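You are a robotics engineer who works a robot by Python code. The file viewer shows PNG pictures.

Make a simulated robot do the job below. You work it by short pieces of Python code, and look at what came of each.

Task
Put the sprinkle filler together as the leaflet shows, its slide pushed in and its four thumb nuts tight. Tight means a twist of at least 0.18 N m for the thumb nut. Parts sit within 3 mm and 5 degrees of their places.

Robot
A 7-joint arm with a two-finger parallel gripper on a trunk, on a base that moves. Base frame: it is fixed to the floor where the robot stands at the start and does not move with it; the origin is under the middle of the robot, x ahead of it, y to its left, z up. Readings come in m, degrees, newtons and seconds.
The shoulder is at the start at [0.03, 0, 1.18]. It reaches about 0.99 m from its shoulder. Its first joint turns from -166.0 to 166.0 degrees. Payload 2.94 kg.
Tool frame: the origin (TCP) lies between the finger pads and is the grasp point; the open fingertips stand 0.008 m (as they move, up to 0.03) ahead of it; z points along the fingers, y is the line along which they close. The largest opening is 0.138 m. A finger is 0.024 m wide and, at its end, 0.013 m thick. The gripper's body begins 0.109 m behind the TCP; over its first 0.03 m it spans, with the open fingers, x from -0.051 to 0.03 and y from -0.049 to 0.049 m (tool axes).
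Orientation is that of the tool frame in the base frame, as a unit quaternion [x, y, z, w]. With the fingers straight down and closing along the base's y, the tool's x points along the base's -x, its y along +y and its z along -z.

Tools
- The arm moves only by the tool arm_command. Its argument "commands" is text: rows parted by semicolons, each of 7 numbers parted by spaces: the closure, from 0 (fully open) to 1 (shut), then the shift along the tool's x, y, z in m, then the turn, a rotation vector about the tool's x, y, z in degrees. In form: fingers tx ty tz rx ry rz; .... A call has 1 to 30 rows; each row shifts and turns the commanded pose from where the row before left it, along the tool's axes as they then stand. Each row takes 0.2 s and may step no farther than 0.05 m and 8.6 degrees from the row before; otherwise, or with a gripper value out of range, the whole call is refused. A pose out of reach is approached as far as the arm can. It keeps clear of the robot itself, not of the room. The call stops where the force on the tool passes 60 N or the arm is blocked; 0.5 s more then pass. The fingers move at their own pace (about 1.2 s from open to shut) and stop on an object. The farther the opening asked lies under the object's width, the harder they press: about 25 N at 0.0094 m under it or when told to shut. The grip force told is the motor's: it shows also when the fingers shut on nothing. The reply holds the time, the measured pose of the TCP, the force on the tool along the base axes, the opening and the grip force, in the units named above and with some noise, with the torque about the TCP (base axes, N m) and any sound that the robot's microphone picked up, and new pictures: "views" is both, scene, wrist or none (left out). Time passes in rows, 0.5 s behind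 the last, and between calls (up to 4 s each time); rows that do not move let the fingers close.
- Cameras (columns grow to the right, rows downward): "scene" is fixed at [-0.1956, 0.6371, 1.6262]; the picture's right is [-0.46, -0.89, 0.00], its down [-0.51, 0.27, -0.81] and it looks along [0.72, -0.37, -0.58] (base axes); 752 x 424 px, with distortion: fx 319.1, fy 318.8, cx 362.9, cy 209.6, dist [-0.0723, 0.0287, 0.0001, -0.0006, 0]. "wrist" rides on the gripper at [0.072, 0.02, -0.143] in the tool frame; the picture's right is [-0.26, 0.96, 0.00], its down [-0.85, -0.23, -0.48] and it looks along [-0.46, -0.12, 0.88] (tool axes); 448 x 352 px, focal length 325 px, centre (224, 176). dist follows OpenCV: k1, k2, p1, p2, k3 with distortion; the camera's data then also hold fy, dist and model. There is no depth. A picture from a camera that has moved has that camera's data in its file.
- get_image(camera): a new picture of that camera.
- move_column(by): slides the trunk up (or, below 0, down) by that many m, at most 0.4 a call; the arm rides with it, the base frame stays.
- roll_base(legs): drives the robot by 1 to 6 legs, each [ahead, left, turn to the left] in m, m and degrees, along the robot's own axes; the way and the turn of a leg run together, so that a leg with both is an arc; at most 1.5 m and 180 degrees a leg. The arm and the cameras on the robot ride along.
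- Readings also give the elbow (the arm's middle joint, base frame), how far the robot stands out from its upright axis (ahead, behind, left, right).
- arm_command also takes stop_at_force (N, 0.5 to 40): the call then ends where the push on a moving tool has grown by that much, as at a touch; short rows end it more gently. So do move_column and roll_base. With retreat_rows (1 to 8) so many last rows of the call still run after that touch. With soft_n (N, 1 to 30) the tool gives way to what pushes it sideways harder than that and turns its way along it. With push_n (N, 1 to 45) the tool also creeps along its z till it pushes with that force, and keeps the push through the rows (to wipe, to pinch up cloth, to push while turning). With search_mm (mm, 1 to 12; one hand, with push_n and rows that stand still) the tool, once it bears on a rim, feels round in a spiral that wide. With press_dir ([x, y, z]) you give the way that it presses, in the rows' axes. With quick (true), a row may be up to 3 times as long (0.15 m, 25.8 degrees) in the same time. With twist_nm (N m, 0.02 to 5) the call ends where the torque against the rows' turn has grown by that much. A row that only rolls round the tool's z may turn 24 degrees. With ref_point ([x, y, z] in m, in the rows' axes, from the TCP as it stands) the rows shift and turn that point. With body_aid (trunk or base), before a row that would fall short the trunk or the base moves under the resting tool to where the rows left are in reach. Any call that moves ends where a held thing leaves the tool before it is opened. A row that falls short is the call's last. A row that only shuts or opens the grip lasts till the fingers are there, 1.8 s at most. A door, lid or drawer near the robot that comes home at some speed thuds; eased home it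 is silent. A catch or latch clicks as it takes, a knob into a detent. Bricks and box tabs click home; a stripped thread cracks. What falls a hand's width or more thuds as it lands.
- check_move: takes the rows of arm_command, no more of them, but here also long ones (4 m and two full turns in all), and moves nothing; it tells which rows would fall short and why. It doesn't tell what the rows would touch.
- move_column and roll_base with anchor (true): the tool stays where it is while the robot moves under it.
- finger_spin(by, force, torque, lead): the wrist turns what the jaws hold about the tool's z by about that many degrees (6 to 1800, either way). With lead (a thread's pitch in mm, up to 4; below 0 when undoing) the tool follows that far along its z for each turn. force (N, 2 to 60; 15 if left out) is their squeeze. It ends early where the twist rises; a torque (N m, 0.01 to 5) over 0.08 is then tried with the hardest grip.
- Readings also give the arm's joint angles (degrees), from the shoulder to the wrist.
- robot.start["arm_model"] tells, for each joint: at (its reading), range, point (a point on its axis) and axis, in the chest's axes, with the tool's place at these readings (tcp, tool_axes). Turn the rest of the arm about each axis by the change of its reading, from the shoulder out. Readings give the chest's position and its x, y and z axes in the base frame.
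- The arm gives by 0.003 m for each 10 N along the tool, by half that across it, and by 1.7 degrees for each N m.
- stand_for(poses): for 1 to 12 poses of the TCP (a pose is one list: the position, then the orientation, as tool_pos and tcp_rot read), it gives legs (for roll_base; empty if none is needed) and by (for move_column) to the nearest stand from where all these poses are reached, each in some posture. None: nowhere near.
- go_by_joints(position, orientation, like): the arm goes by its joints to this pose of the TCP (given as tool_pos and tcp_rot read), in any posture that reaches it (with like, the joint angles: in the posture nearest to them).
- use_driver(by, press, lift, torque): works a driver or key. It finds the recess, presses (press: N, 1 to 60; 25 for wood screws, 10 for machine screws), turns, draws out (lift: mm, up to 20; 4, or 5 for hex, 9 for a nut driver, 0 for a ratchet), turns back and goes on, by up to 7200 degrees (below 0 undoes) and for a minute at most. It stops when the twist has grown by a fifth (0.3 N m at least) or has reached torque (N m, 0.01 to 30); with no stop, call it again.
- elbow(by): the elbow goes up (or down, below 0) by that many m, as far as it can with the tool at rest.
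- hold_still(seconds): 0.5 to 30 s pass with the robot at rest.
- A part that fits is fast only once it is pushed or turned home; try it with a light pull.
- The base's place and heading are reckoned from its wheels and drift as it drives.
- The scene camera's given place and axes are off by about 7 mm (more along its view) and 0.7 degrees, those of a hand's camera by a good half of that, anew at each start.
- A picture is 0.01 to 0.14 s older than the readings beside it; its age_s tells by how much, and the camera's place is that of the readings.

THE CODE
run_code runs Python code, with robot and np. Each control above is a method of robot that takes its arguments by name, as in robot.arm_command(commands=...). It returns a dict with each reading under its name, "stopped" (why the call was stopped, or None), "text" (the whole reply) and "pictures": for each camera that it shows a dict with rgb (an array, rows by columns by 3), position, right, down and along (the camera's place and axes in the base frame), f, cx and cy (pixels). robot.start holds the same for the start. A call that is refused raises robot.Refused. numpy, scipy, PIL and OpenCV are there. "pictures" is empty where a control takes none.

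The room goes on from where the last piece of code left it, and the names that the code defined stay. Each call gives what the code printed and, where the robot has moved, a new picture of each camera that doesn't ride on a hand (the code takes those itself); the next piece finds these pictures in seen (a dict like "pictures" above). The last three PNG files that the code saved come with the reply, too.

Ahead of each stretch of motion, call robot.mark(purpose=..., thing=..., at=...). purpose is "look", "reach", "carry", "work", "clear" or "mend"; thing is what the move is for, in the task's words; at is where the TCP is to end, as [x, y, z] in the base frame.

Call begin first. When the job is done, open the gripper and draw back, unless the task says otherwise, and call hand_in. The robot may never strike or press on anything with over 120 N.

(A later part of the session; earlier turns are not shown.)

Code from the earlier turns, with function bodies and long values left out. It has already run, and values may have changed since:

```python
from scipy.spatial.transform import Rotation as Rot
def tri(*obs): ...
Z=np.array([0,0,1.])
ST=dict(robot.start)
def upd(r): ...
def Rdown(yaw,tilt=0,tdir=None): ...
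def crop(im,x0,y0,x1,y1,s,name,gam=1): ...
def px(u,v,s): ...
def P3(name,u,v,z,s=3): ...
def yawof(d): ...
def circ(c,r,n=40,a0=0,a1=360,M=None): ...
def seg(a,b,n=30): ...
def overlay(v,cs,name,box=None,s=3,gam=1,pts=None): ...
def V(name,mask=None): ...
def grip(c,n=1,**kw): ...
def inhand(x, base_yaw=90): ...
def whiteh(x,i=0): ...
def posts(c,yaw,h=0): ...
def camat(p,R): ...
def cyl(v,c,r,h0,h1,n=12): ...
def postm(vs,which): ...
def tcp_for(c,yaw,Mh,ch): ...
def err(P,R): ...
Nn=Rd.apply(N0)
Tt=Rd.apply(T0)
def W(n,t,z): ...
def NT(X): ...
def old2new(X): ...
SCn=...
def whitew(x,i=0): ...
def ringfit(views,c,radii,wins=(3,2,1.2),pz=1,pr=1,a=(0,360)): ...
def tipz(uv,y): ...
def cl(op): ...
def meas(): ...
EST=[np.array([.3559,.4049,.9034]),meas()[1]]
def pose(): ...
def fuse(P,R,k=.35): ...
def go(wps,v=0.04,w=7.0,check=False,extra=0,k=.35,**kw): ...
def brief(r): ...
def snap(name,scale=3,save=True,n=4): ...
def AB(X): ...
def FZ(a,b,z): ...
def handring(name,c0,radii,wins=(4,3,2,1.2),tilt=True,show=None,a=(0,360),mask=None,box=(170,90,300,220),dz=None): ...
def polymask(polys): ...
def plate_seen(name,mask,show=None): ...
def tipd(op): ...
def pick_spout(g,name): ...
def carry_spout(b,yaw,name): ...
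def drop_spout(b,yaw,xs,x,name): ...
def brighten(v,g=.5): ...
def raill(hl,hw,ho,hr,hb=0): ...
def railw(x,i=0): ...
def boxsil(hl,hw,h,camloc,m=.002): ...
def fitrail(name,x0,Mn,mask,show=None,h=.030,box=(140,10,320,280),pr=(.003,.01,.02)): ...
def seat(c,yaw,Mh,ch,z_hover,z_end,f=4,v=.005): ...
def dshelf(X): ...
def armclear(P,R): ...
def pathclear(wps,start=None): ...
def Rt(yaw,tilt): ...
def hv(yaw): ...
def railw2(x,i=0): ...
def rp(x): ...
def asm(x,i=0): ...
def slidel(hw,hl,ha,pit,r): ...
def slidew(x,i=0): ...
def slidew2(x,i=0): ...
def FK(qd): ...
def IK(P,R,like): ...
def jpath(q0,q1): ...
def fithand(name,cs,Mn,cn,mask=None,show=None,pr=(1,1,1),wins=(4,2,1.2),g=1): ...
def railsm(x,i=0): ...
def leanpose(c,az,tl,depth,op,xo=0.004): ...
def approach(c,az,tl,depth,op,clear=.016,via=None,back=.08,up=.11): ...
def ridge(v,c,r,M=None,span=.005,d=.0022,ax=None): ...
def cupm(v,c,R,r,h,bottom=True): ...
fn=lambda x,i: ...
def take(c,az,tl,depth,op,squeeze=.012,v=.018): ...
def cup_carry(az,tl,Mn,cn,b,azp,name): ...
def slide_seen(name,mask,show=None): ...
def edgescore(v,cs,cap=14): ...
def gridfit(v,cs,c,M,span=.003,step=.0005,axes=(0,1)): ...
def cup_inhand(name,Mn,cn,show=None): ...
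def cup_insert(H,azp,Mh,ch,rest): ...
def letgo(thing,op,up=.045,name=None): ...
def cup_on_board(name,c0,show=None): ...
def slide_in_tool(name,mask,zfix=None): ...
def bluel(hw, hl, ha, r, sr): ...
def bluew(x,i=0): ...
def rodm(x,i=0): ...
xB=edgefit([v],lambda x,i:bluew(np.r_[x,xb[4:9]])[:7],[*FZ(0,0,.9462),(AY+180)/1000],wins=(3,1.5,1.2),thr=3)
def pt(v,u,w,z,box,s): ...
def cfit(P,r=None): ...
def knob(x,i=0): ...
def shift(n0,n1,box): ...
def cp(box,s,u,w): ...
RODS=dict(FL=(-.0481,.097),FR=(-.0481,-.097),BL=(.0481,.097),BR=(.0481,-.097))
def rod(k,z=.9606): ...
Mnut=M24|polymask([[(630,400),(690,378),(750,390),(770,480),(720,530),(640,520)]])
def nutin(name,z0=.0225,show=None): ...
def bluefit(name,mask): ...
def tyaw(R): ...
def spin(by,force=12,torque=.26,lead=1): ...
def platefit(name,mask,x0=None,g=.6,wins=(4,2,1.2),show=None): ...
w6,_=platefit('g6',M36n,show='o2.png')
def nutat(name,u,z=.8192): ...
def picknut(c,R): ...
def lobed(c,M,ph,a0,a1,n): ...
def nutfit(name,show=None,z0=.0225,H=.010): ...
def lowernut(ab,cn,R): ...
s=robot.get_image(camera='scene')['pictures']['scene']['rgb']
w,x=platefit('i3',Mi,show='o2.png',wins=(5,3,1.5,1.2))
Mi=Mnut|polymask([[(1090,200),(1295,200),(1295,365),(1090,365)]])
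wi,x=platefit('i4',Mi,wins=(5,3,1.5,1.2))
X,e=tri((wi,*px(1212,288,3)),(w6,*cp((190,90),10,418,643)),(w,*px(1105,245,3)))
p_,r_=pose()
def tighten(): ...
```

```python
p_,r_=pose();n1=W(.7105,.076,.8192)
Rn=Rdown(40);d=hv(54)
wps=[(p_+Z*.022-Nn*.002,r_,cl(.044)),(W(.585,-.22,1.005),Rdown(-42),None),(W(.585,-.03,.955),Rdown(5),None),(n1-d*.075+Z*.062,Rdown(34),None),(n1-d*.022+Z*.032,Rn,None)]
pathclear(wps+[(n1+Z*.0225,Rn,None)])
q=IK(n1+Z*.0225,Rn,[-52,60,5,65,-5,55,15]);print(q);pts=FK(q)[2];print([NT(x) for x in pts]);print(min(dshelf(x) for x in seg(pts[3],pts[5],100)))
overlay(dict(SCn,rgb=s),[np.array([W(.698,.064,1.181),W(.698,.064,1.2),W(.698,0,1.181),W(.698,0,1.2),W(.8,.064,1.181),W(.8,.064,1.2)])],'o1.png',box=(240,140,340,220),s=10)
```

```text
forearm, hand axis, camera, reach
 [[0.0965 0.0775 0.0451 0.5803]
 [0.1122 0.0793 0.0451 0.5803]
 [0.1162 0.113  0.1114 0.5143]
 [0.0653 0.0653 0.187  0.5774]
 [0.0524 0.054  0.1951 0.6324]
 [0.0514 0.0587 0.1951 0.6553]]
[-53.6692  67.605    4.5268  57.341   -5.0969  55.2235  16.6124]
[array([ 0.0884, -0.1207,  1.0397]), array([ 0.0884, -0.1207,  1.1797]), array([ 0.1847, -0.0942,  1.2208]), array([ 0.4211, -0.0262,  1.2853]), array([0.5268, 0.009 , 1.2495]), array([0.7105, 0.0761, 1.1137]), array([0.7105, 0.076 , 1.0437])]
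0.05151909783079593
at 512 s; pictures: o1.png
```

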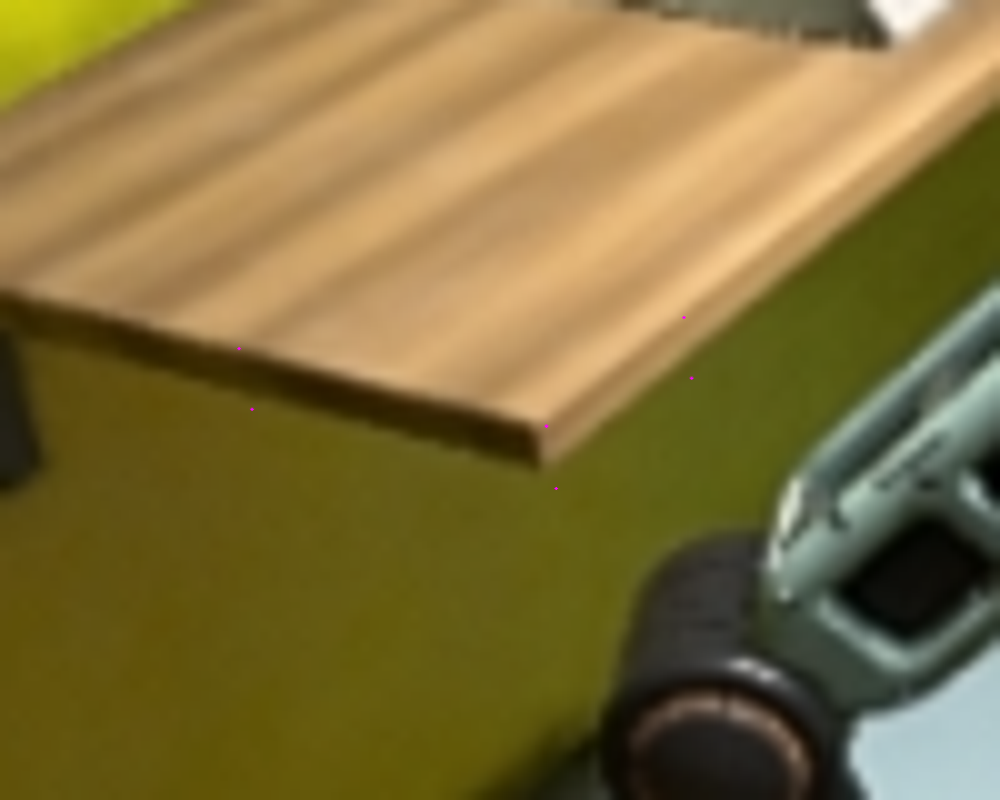

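```python
q=IK(W(.6486,.0619,.864),Rdown(0),[-52,56,7,79,-9,46,61]);pts=FK(q)[2];ax=pts[4]-pts[5];ax/=np.linalg.norm(ax)
side=np.cross(ax,Z);side/=np.linalg.norm(side);up=np.cross(side,ax);side*=np.sign(side@Tt)
cs=[seg(pts[5]+o,pts[4]+o,20) for o in(up*.03+side*.025,-up*.03+side*.025,up*.03-side*.025)]+[pts[5]+side*.035+np.array([np.cos(a)*up*.03+np.sin(a)*ax*.03 for a in np.linspace(0,6.28,24)])]
overlay(dict(SCn,rgb=s),cs,'o1.png',box=(280,120,420,250),s=8)
```

```text
at 512 s; pictures: o1.png
```

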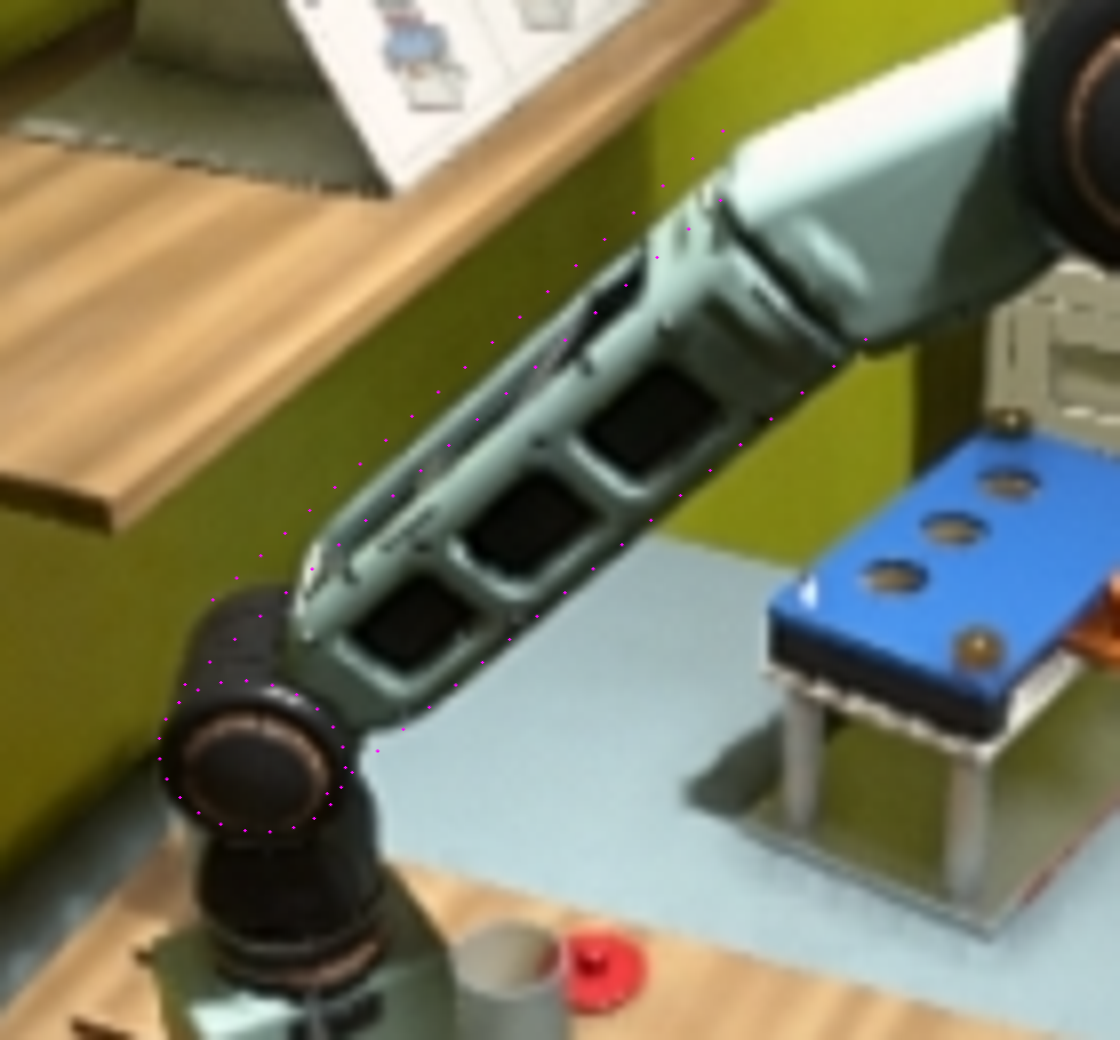

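```python
robot.mark(purpose='reach',thing='thumb nut',at=(n1+Z*.0225).tolist())
wps=[(p_+Z*.022-Nn*.002,r_,cl(.046)),(W(.585,-.22,1.005),Rdown(-42),None),(W(.585,-.03,.955),Rdown(5),None),(n1-d*.075+Z*.058,Rdown(34),None),(n1-d*.030+Z*.034,Rn,None)]
go(wps,v=.04,w=8)
snap('j1',n=12)
s=robot.get_image(camera='scene')['pictures']['scene']['rgb']
crop(s,200,110,440,330,5,'sc.png')
```

```text
innov mm [-1.  -0.7 -0.5] deg [-0.19  0.16  0.13]
pos [0.4996 0.4596 0.853 ] NT [0.6815 0.067  0.853 ] F [0.6, 0.4, -0.6] M [-0.02, -0.01, 0.03] open 0.046 gf 0.1 J [-49  62  13  69 -14  51  22] t 515.5
at 515 s; pictures: scene, j1.png, sc.png
```

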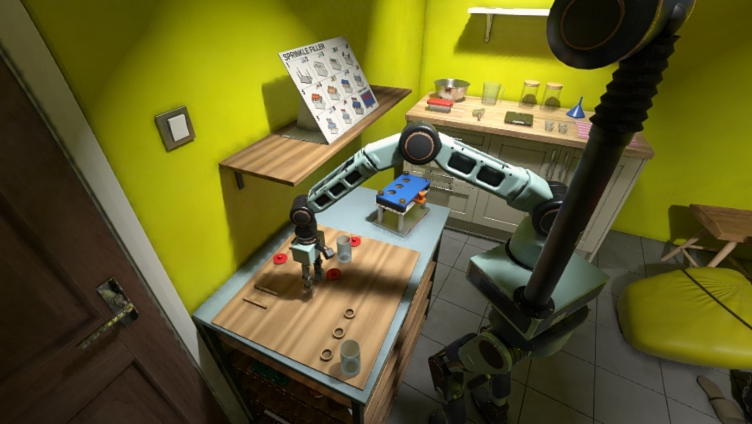

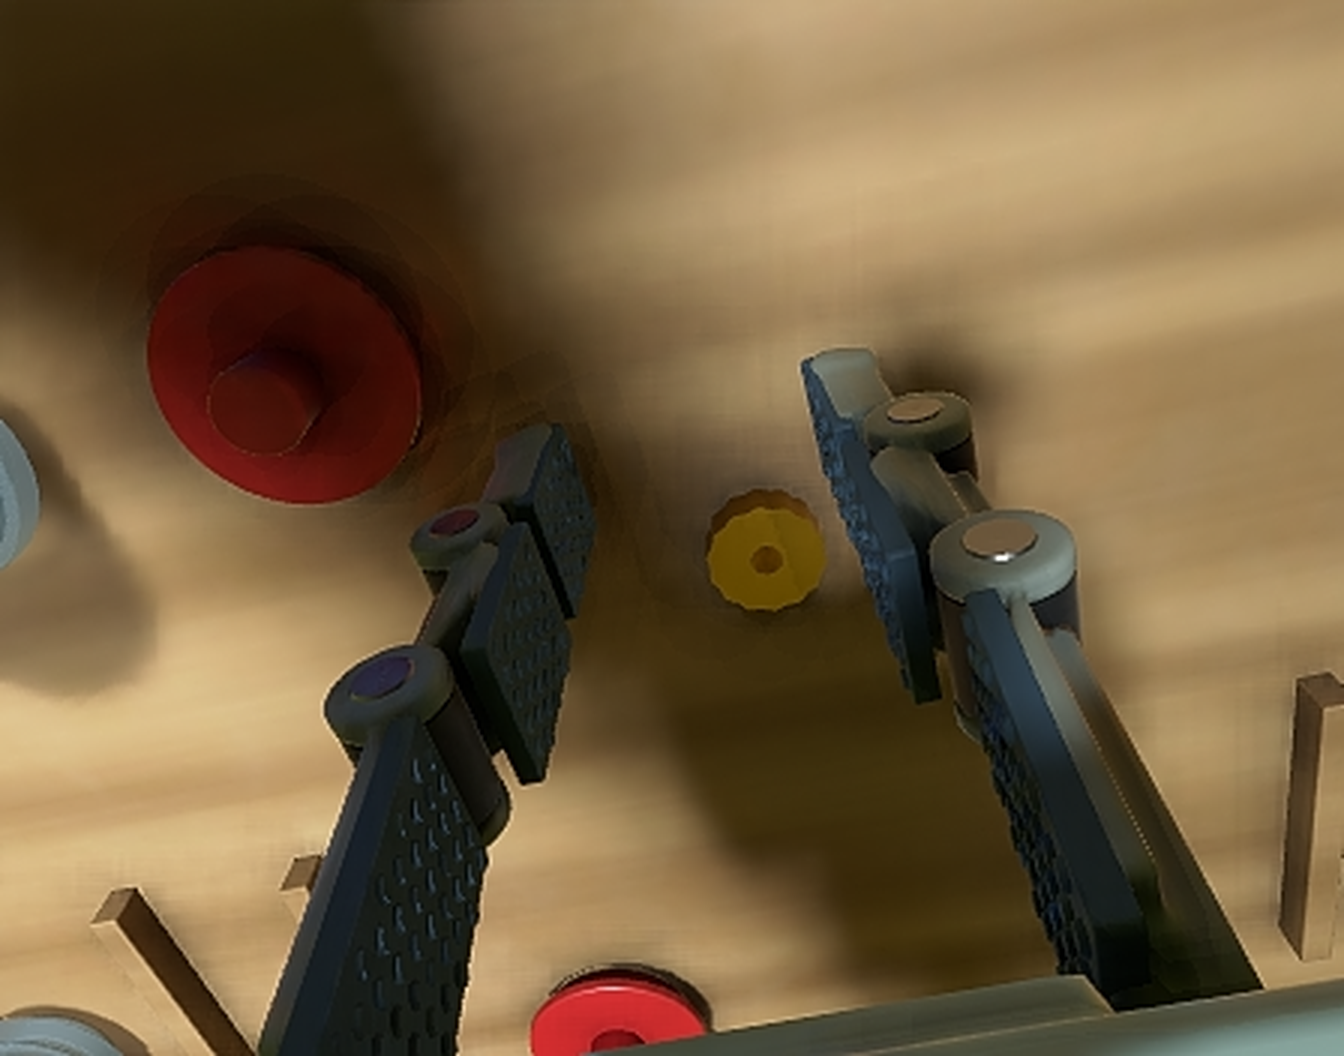

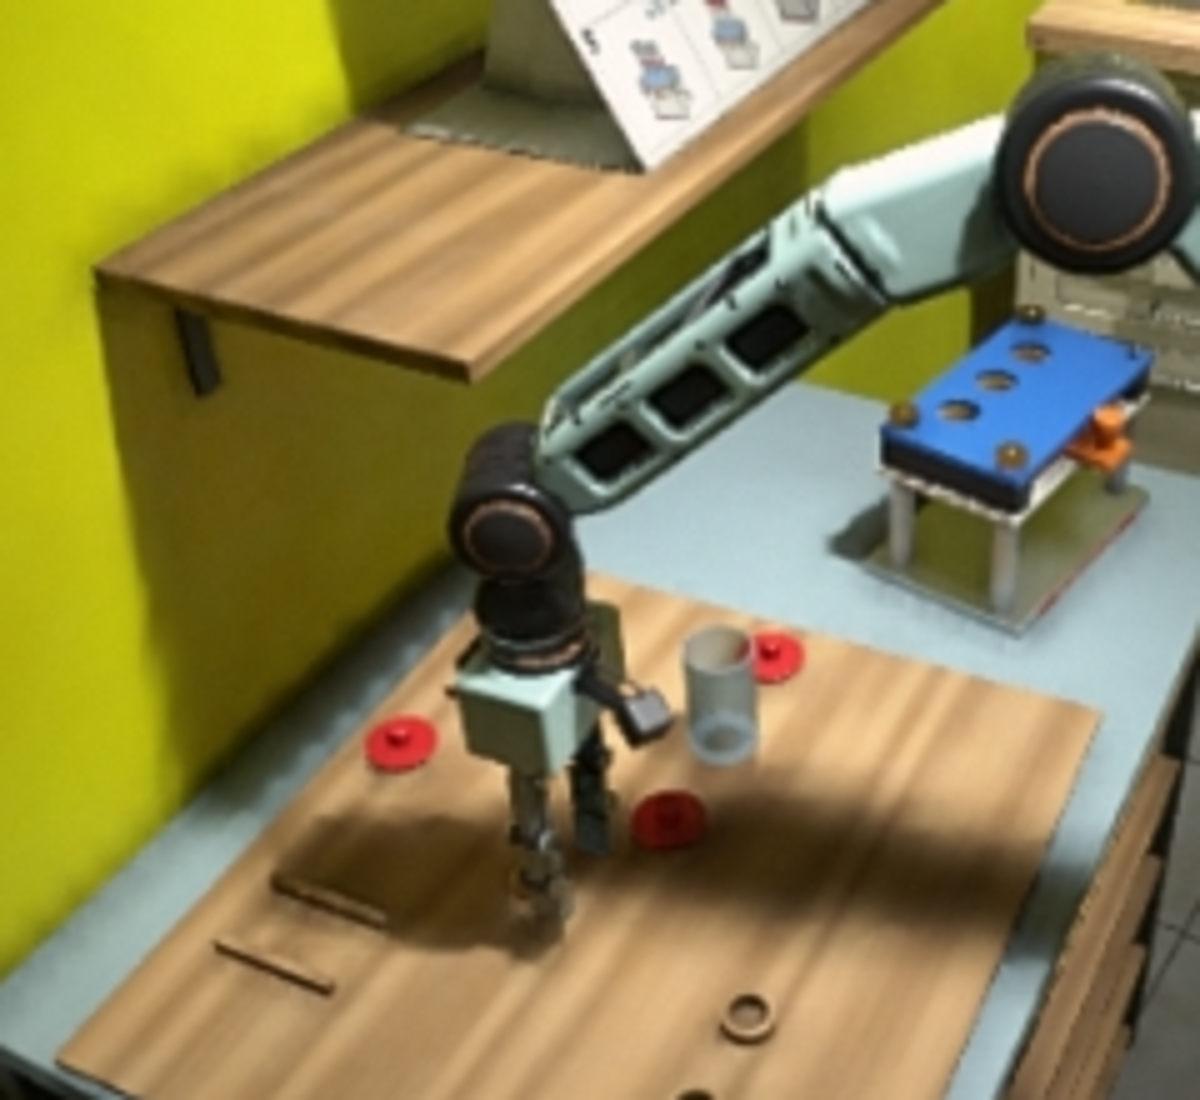

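```python
c=nutat('j1',(766,560))
P=c-Rn.apply([0,-.0003,.0225])
go([(P-d*.009+Z*.004,Rn,cl(.040)),(P,Rn,cl(.038))],v=.012,k=.2);grip(cl(.016))
assert .022<ST['opening']<.026
snap('j2',n=8,save=False);nutin('j2')
Rr=Rdown(80)
FRp=lambda z:FZ(-.0481+.001,-.097,z)
robot.mark(purpose='carry',thing='thumb nut',at=FRp(.988).tolist())
p_,r_=pose()
wps=[(p_-d*.010+Z*.006,r_,None),(p_-d*.075+Z*.04,Rdown(42),None),(W(.56,-.06,.98),Rdown(52),None),(W(.50,-.33,1.04),Rdown(70),None),(FRp(1.036)+Tt*.04,Rdown(78),None),(FRp(1.032),Rr,None)]
pathclear(wps)
go(wps,v=.04,w=8)
snap('j3',n=12)
overlay(V('j3'),[circ(rod(k,.9612),.003,12) for k in RODS],'o1.png',box=(190,90,280,190),s=10,gam=.6)
xn=nutfit('j3');xg=bluefit('j3',Mnut)
```

```text
nut [0.7114 0.0763 0.8192] [0.7114 0.0763 0.8192]
   innov mm [ 0.4 -1.  -0.3] deg [-0.12  0.21  0.19]
pos [0.518  0.4849 0.8416] NT [0.7113 0.0764 0.8416] F [0.2, -0.1, 0.5] M [-0.01, -0.01, 0.0] open 0.0378 gf 0.0 J [-50  68  13  57 -14  56  21] t 517.0
pos [0.518  0.4849 0.8416] NT [0.7113 0.0764 0.8416] F [-1.4, 0.5, 0.0] M [-0.02, -0.01, 0.01] open 0.0255 gf 21.9 J [-50  68  13  57 -14  56  21] t 517.8
  > mean force: [0.05, -0.09, -0.12]
nut in hand mm [-0.2692 -0.4302]
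forearm, hand axis, camera, reach
 [[0.0497 0.0621 0.1933 0.6564]
 [0.0497 0.0519 0.1925 0.6458]
 [0.0643 0.0643 0.2004 0.5783]
 [0.1475 0.138  0.229  0.4798]
 [0.2275 0.198  0.28   0.5496]
 [0.2302 0.2053 0.2808 0.5751]]
   innov mm [-0.5 -1.  -0.9] deg [ 0.1  -0.09 -0.24]
pos [ 0.6931 -0.1188  1.0317] NT [ 0.4923 -0.5128  1.0317] F [0.0, 0.7, -0.2] M [-0.01, 0.04, 0.02] open 0.0255 gf 21.4 J [ 17  37  17  84 -11  60 -80] t 522.4
nut in hand mm [-0.161  -0.4296]
j3 top mm [-0.35 -0.52 22.83] tilt -1.6
fit [ 0.6928 -0.012   0.9508  0.2059] n [168] med 0.19
blue [-0.0011 -0.001   0.9508] 25.91445519603812
at 522 s; pictures: scene, j3.png, o1.png
```

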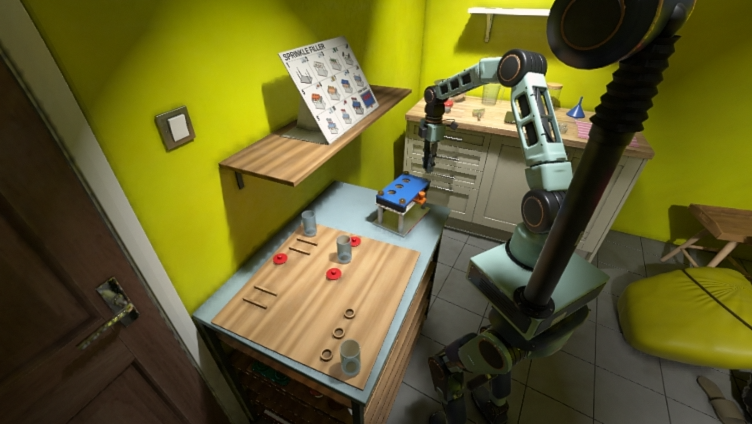

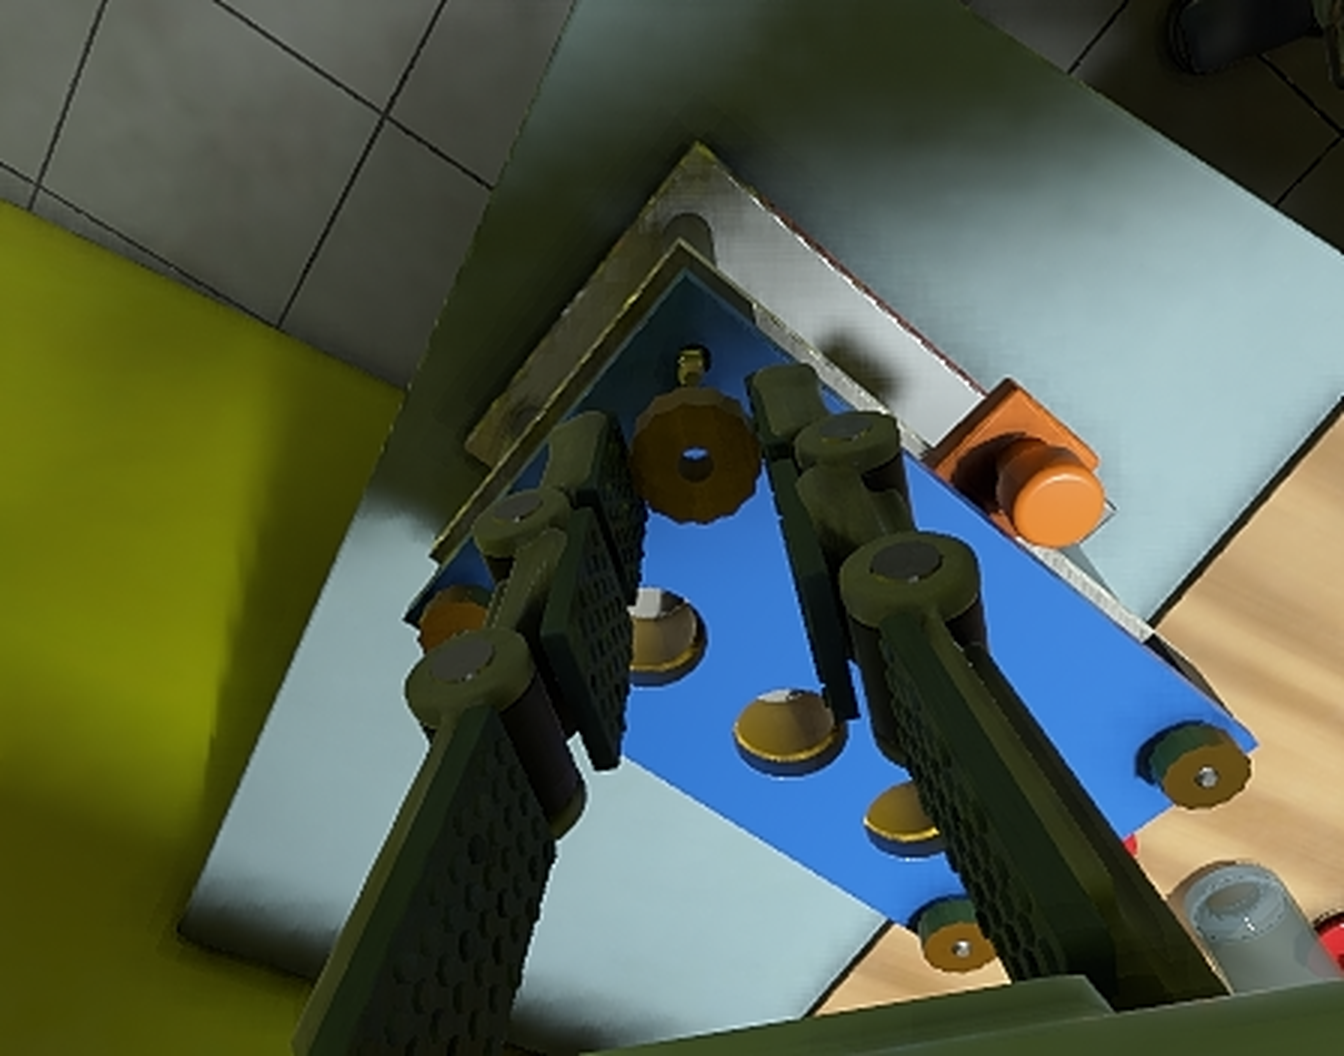

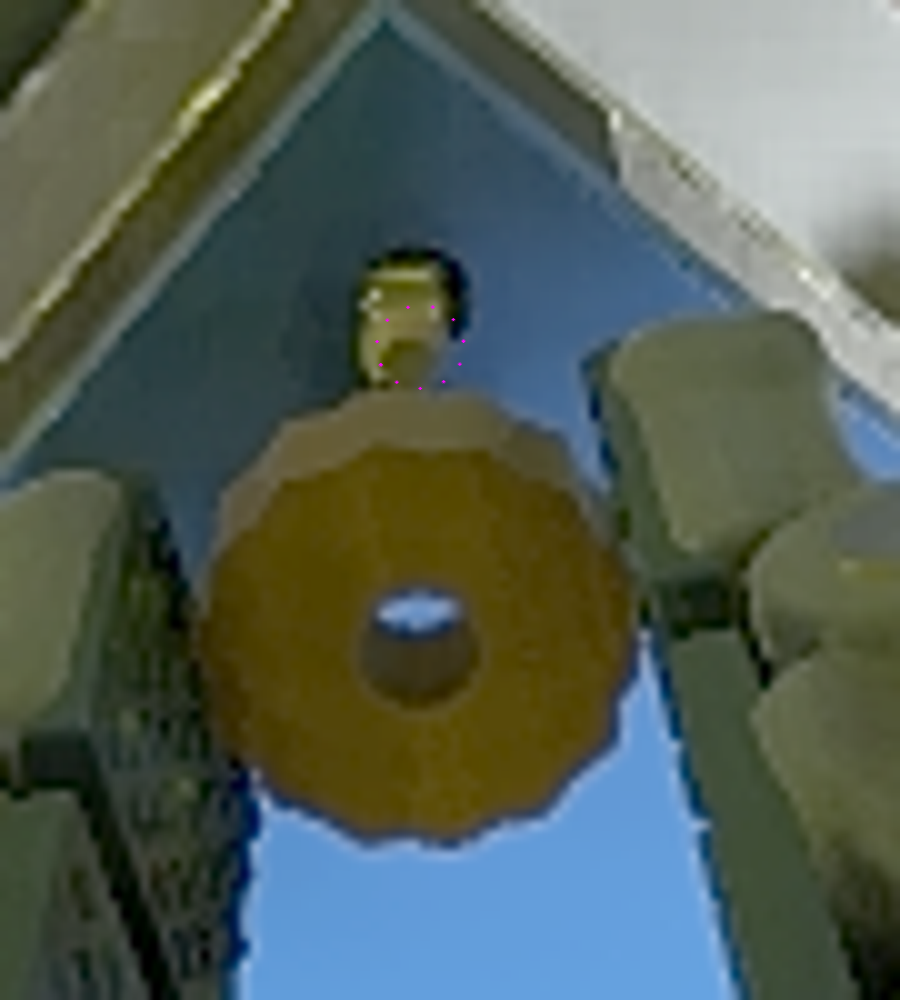

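```python
Mj=Mnut|polymask([[(1130,715),(1255,715),(1255,815),(1130,815)],[(905,890),(1000,890),(1000,980),(905,980)],[(415,585),(495,585),(495,660),(415,660)],[(920,370),(1110,370),(1110,555),(1030,555)]])
wj,x=platefit('j3',Mj,show='o2.png',wins=(5,3,1.5,1.2))
v=V('j3')
for z in(.9478,.949,.950):print(z,'hole',AB(pt(v,412,298,z,(190,90),10)),'tip',AB(pt(v,405,365,z+.0138,(190,90),10)),'corner',AB(pt(v,386,22,z,(190,90),10)),'FL',AB(P3('j3',1207,775,z+.012)),'BL',AB(P3('j3',961,946,z+.012)))
X=pt(wj,405,365,.9616,(190,90),10);print('plate frame tip',AB(X));M=Rot.from_rotvec(x[3:]).as_matrix();print('tip',AB(xB[:3]+x[:3]+M@(X-xB[:3])))
```

```text
j3 plate shift [-0.58 -1.24  2.98] turn [-0.22 -0.22 -0.07]
0.9478 hole [-0.0471 -0.0966  0.9478] tip [-0.0465 -0.097   0.9616] corner [-0.0613 -0.1107  0.9478] FL [-0.0473  0.0976  0.9598] BL [0.0492 0.0971 0.9598]
0.949 hole [-0.0474 -0.0968  0.949 ] tip [-0.0469 -0.0973  0.9628] corner [-0.0616 -0.1109  0.949 ] FL [-0.0476  0.0962  0.961 ] BL [0.0483 0.0957 0.961 ]
0.95 hole [-0.0476 -0.0971  0.95  ] tip [-0.0471 -0.0976  0.9638] corner [-0.0618 -0.1111  0.95  ] FL [-0.0478  0.095   0.962 ] BL [0.0476 0.0946 0.962 ]
plate frame tip [-0.0463 -0.0971  0.9616]
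tip [-0.0475 -0.0979  0.965 ]
at 522 s; pictures: o2.png
```

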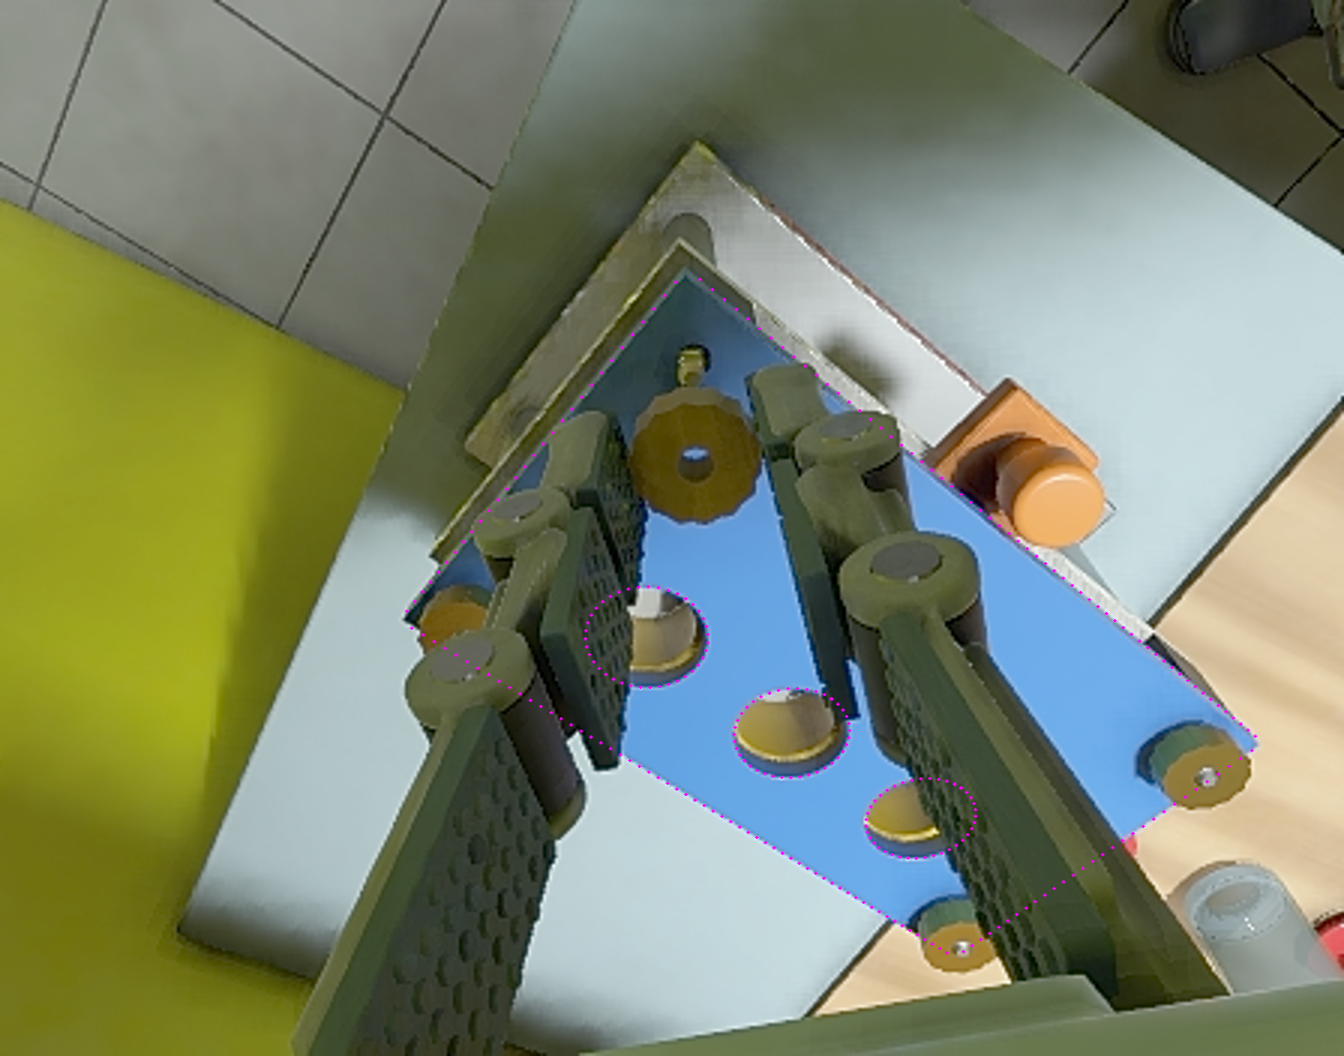

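```python
r=lowernut((-.0468,-.0972),np.array([-.0002,-.00043,.0225]),Rr)
snap('j4',n=8)
overlay(V('j4'),[],'o1.png',box=(190,90,280,190),s=10,gam=.6);nutin('j4')
```

```text
innov mm [-1.5  0.1 -0.6] deg [ 0.1  -0.25  0.25]
pos [ 0.6932 -0.1186  0.9975] NT [ 0.4925 -0.5127  0.9975] F [-0.5, -0.2, -1.6] M [-0.03, 0.01, 0.0] open 0.0255 gf 21.9 J [ 17  40  16  86 -12  56 -79] t 523.3
   innov mm [-0.9 -0.6 -0. ] deg [ 0.04 -0.19  0.2 ]
pos [ 0.6932 -0.1186  0.9861] NT [ 0.4925 -0.5127  0.9861] F [-1.0, -0.1, 0.5] M [-0.02, 0.0, 0.03] open 0.0255 gf 21.7 J [ 17  41  16  86 -12  55 -79] t 525.1
  > stopped in row 7: the force on the tool changed by as much as was asked; the commanded pose now lies on the row's line, as far along as the tool got
nut in hand mm [-0.2303 -0.4123]
at 525 s; pictures: scene, j4.png, o1.png
```

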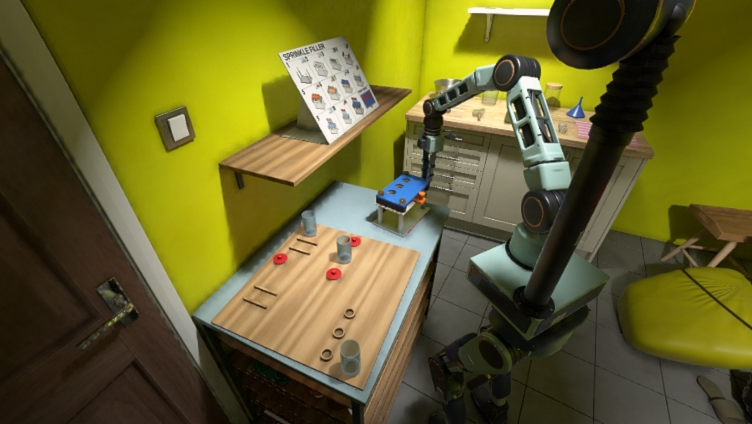

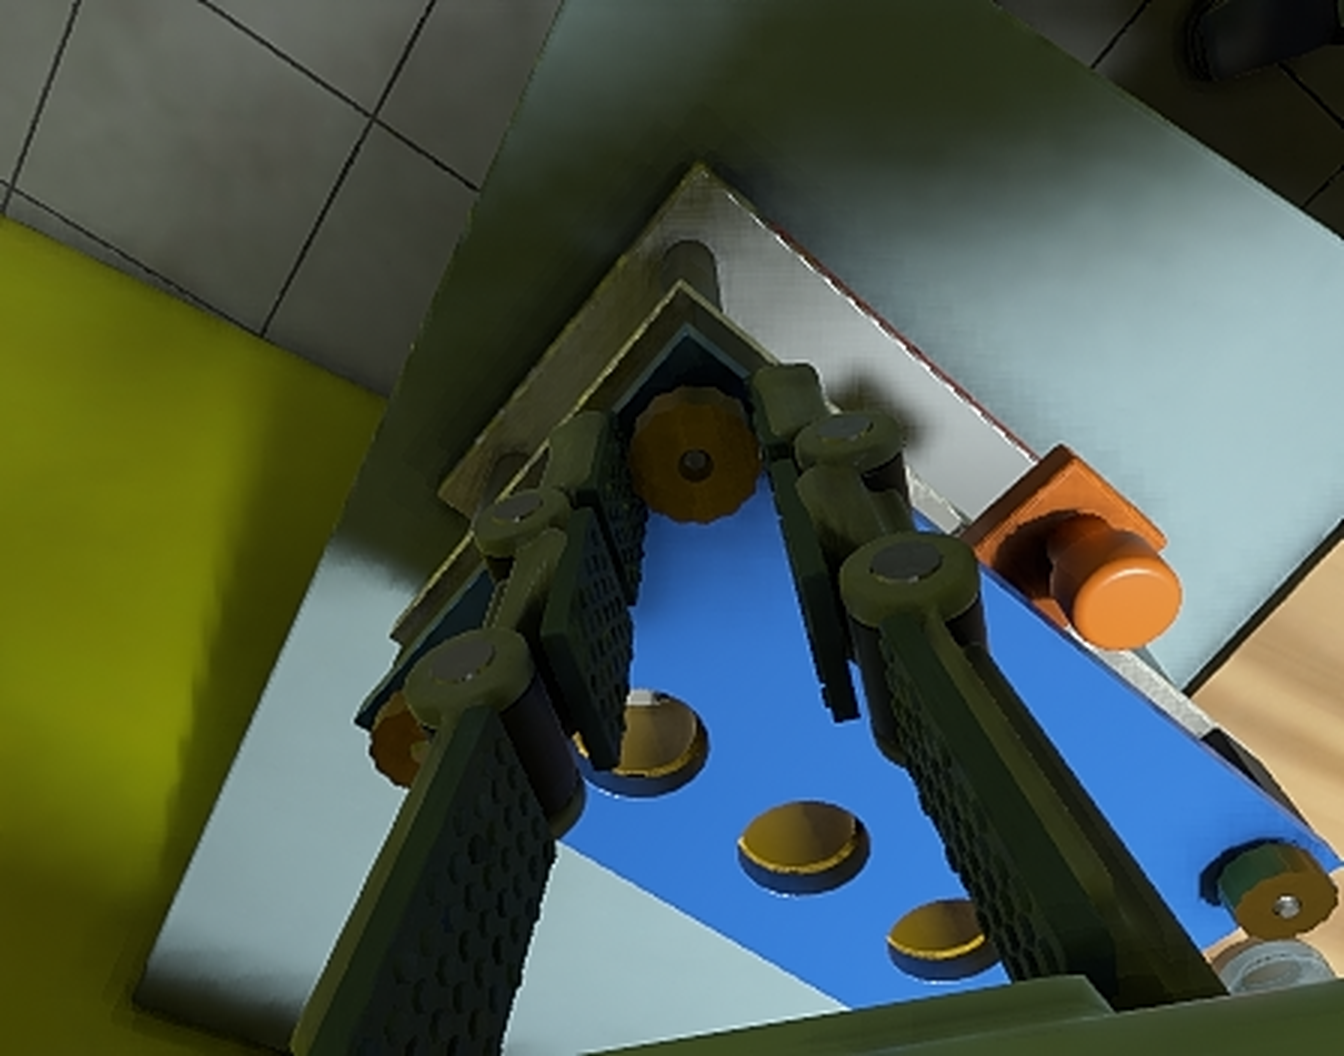

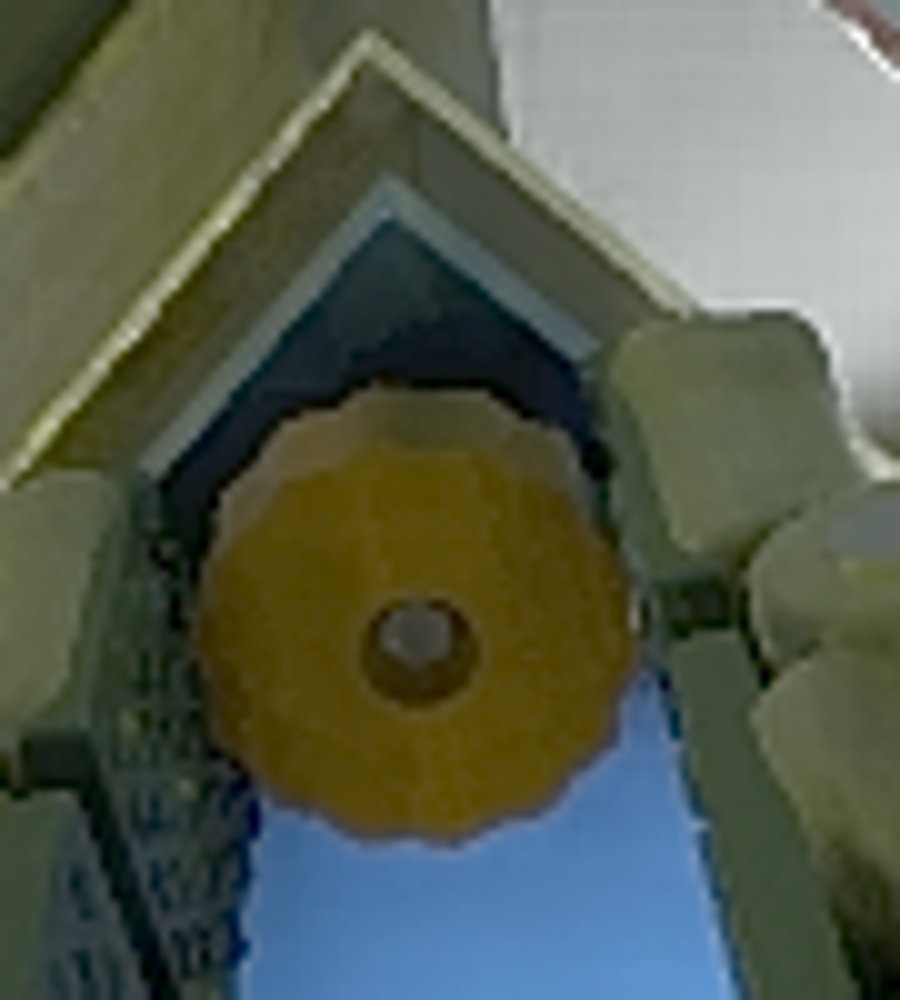

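```python
robot.mark(purpose='work',thing='thumb nut',at=FRp(.982).tolist())
r=spin(1800)
if 'stopped' not in r['text']:
    snap('j5',n=6,save=False);r=spin(720)
snap('j6',n=12)
overlay(V('j6'),[],'o1.png',box=(190,90,280,190),s=10,gam=.6)
```

```text
pos [ 0.6922 -0.1184  0.9823] NT [ 0.4918 -0.512   0.9823] F [-0.1, -0.6, -0.5] M [0.01, 0.02, 0.03] open 0.0385 gf 0.1 J [-22  48 -44  87  36  60 169] t 591.9
  > mean force: [0.08, 0.1, 0.05]
  > fingers rolled: 1360.0
  > strokes: 8
[-0.0481 -0.0965  0.9823] yaw 158.788194436823 [ 0.0064  0.0005 -1.    ]
pos [ 0.6934 -0.1185  0.9816] NT [ 0.4927 -0.5127  0.9816] F [-0.5, 0.6, -0.6] M [-0.02, -0.01, -0.02] open 0.0393 gf 0.0 J [ -9  42 -23  86  19  55  86] t 613.3
  > mean force: [0.18, -0.06, -0.14]
  > fingers rolled: 121.0
  > strokes: 3
  > stopped: the twist at the wrist rose to the torque asked for
[-0.047  -0.0971  0.9816] yaw -106.26121269842332 [ 0.0002  0.0048 -1.    ]
at 613 s; pictures: scene, j6.png, o1.png
```

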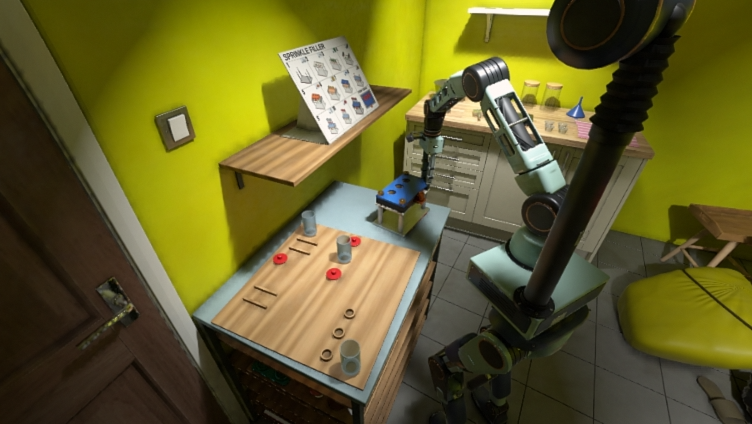

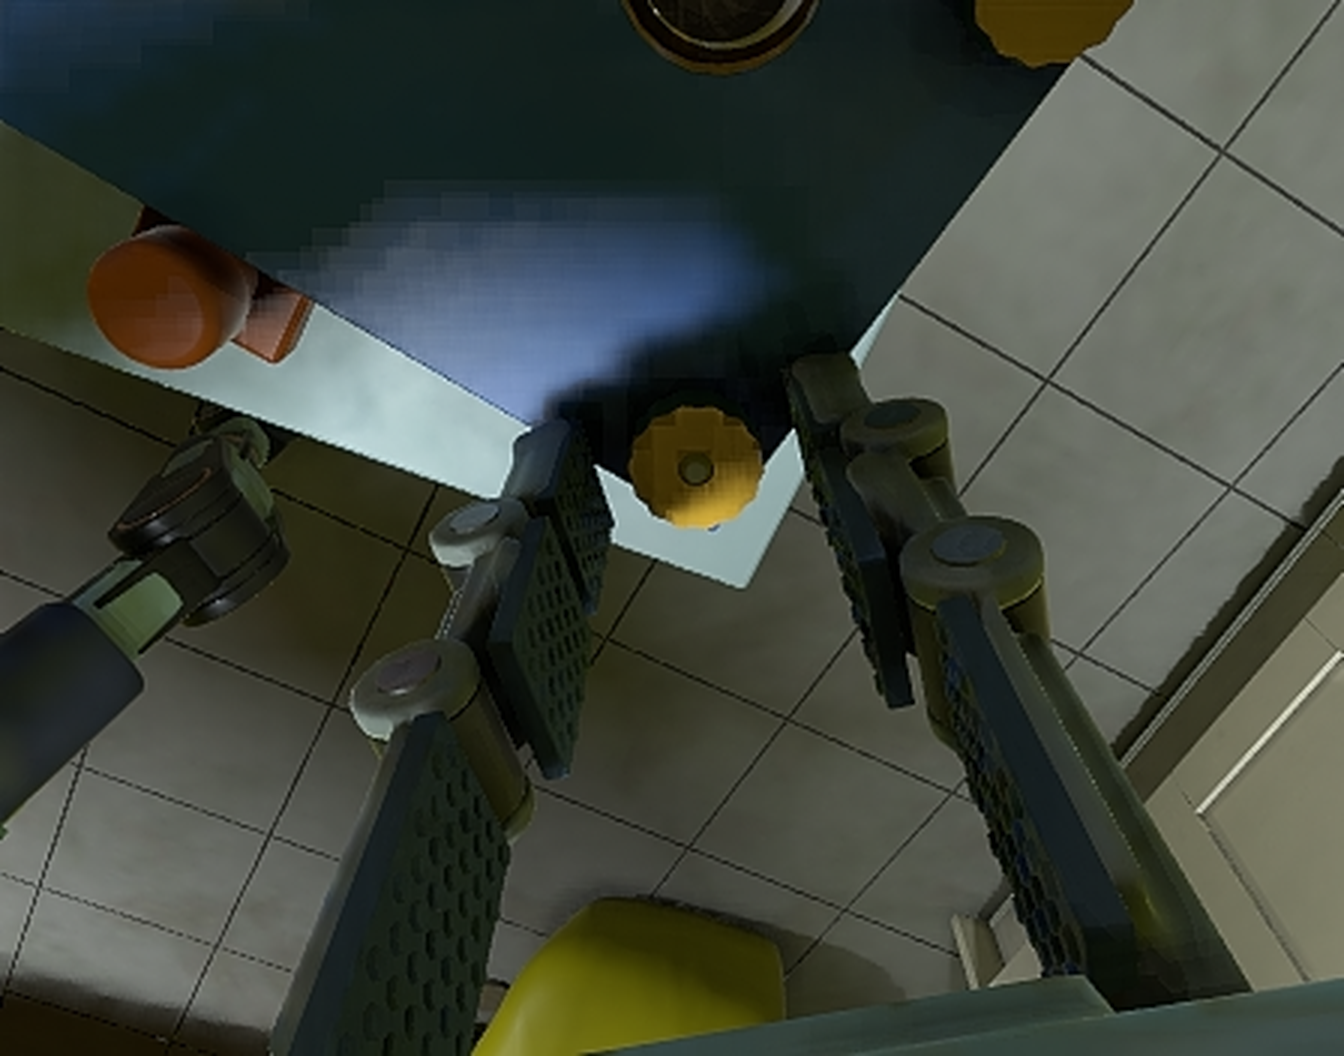

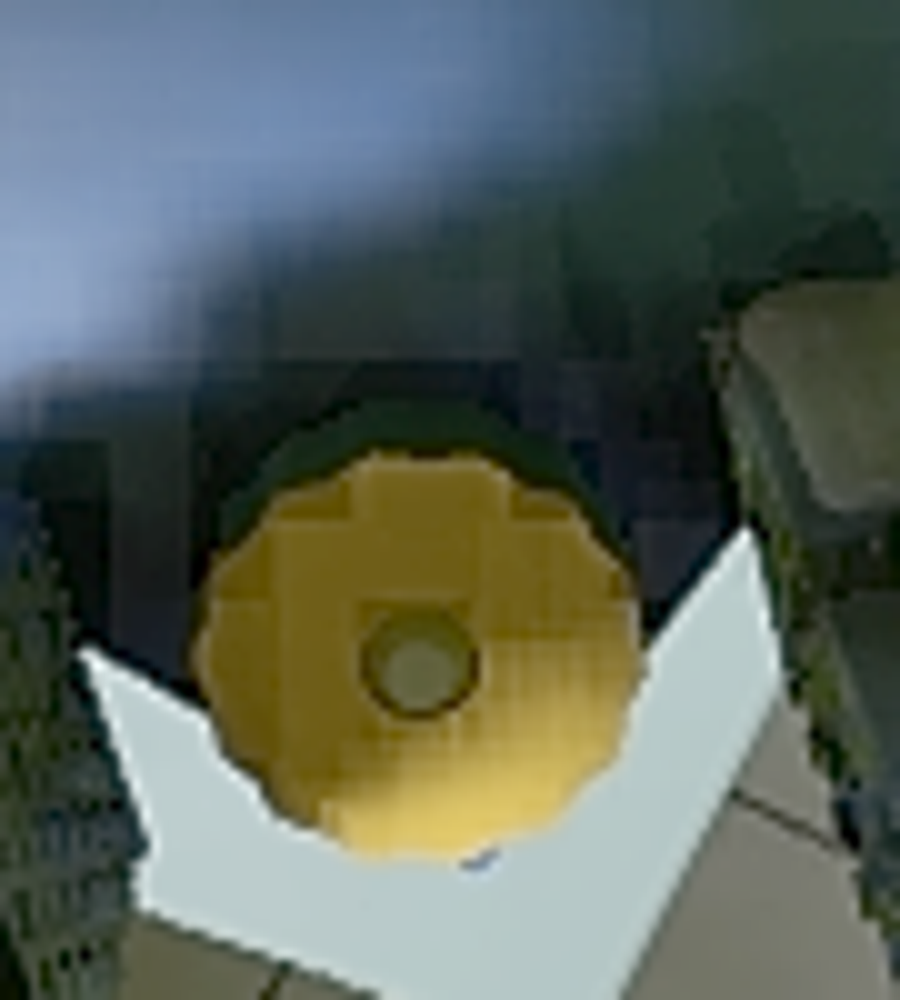

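```python
robot.mark(purpose='work',thing='thumb nut',at=pose()[0].tolist())
r=grip(1.0,n=2)
snap('j7',n=8,save=False)
M0=r['wrist_torque'][2];log=[];tot=0
for i in range(8):
    r=upd(robot.arm_command(commands='1 0 0 0 0 0 0.5'));tot+=.5
    snap('j8',n=4,save=False);log.append((tot,r['wrist_torque'][2],shift('j7','j8',(60,200,330,390)).round(2),shift('j7','j8',(660,410,740,440)).round(2)));print(log[-1],r['gripper_force'],r['opening'])
    if abs(r['wrist_torque'][2])>.235:break
r=upd(robot.hold_still(seconds=.5));print(r['text'])
EST[1]=EST[1]*Rot.from_euler('z',tot,degrees=True)
snap('j8',n=8)
```

```text
pos [ 0.6934 -0.1185  0.9816] NT [ 0.4927 -0.5127  0.9816] F [-0.1, 0.6, 1.1] M [-0.06, 0.12, 0.02] open 0.0236 gf 25.0 J [ -9  42 -23  86  19  55  86] t 614.3
  > mean force: [0.03, 0.18, -0.02]
(0.5, 0.23, array([-0.04,  0.06], dtype=float32), array([ 0.09, -0.02], dtype=float32)) 25.0 0.0236
(1.0, 0.23, array([-0.08,  0.5 ], dtype=float32), array([-0.07, -0.  ], dtype=float32)) 24.4 0.0236
(1.5, 0.31, array([-0.01,  1.79], dtype=float32), array([-0.11,  0.01], dtype=float32)) 25.0 0.0236
clock: 616.0
tool_pos: [0.6934, -0.1181, 0.981]
tcp_rot: [0.805, 0.594, 0.001, -0.001]
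ft_force: [0.0, -0.1, -0.4]
mean force: [0.09, -0.1, 0.27]
wrist_torque: [0.03, 0.07, 0.24]
opening: 0.0236
gripper_force: 24.9
joint angles: [-9.2, 42.3, -22.9, 86.1, 18.8, 55.4, 86.6]
elbow: [0.4032, -0.0197, 1.424]
trunk travel left (down, up): [-0.4, 0.054]
robot x, y, heading: [0.1057, -0.0427, -1.7]
stands out: [0.648, 0.283, 0.283, 0.283]
chest position: [0.1051, -0.0436, 1.1797]
chest axes: [[0.9996, -0.0275, 0.0], [0.0275, 0.9996, 0.0], [0.0, 0.0, 1.0]]
at 616 s; pictures: scene, j8.png
```

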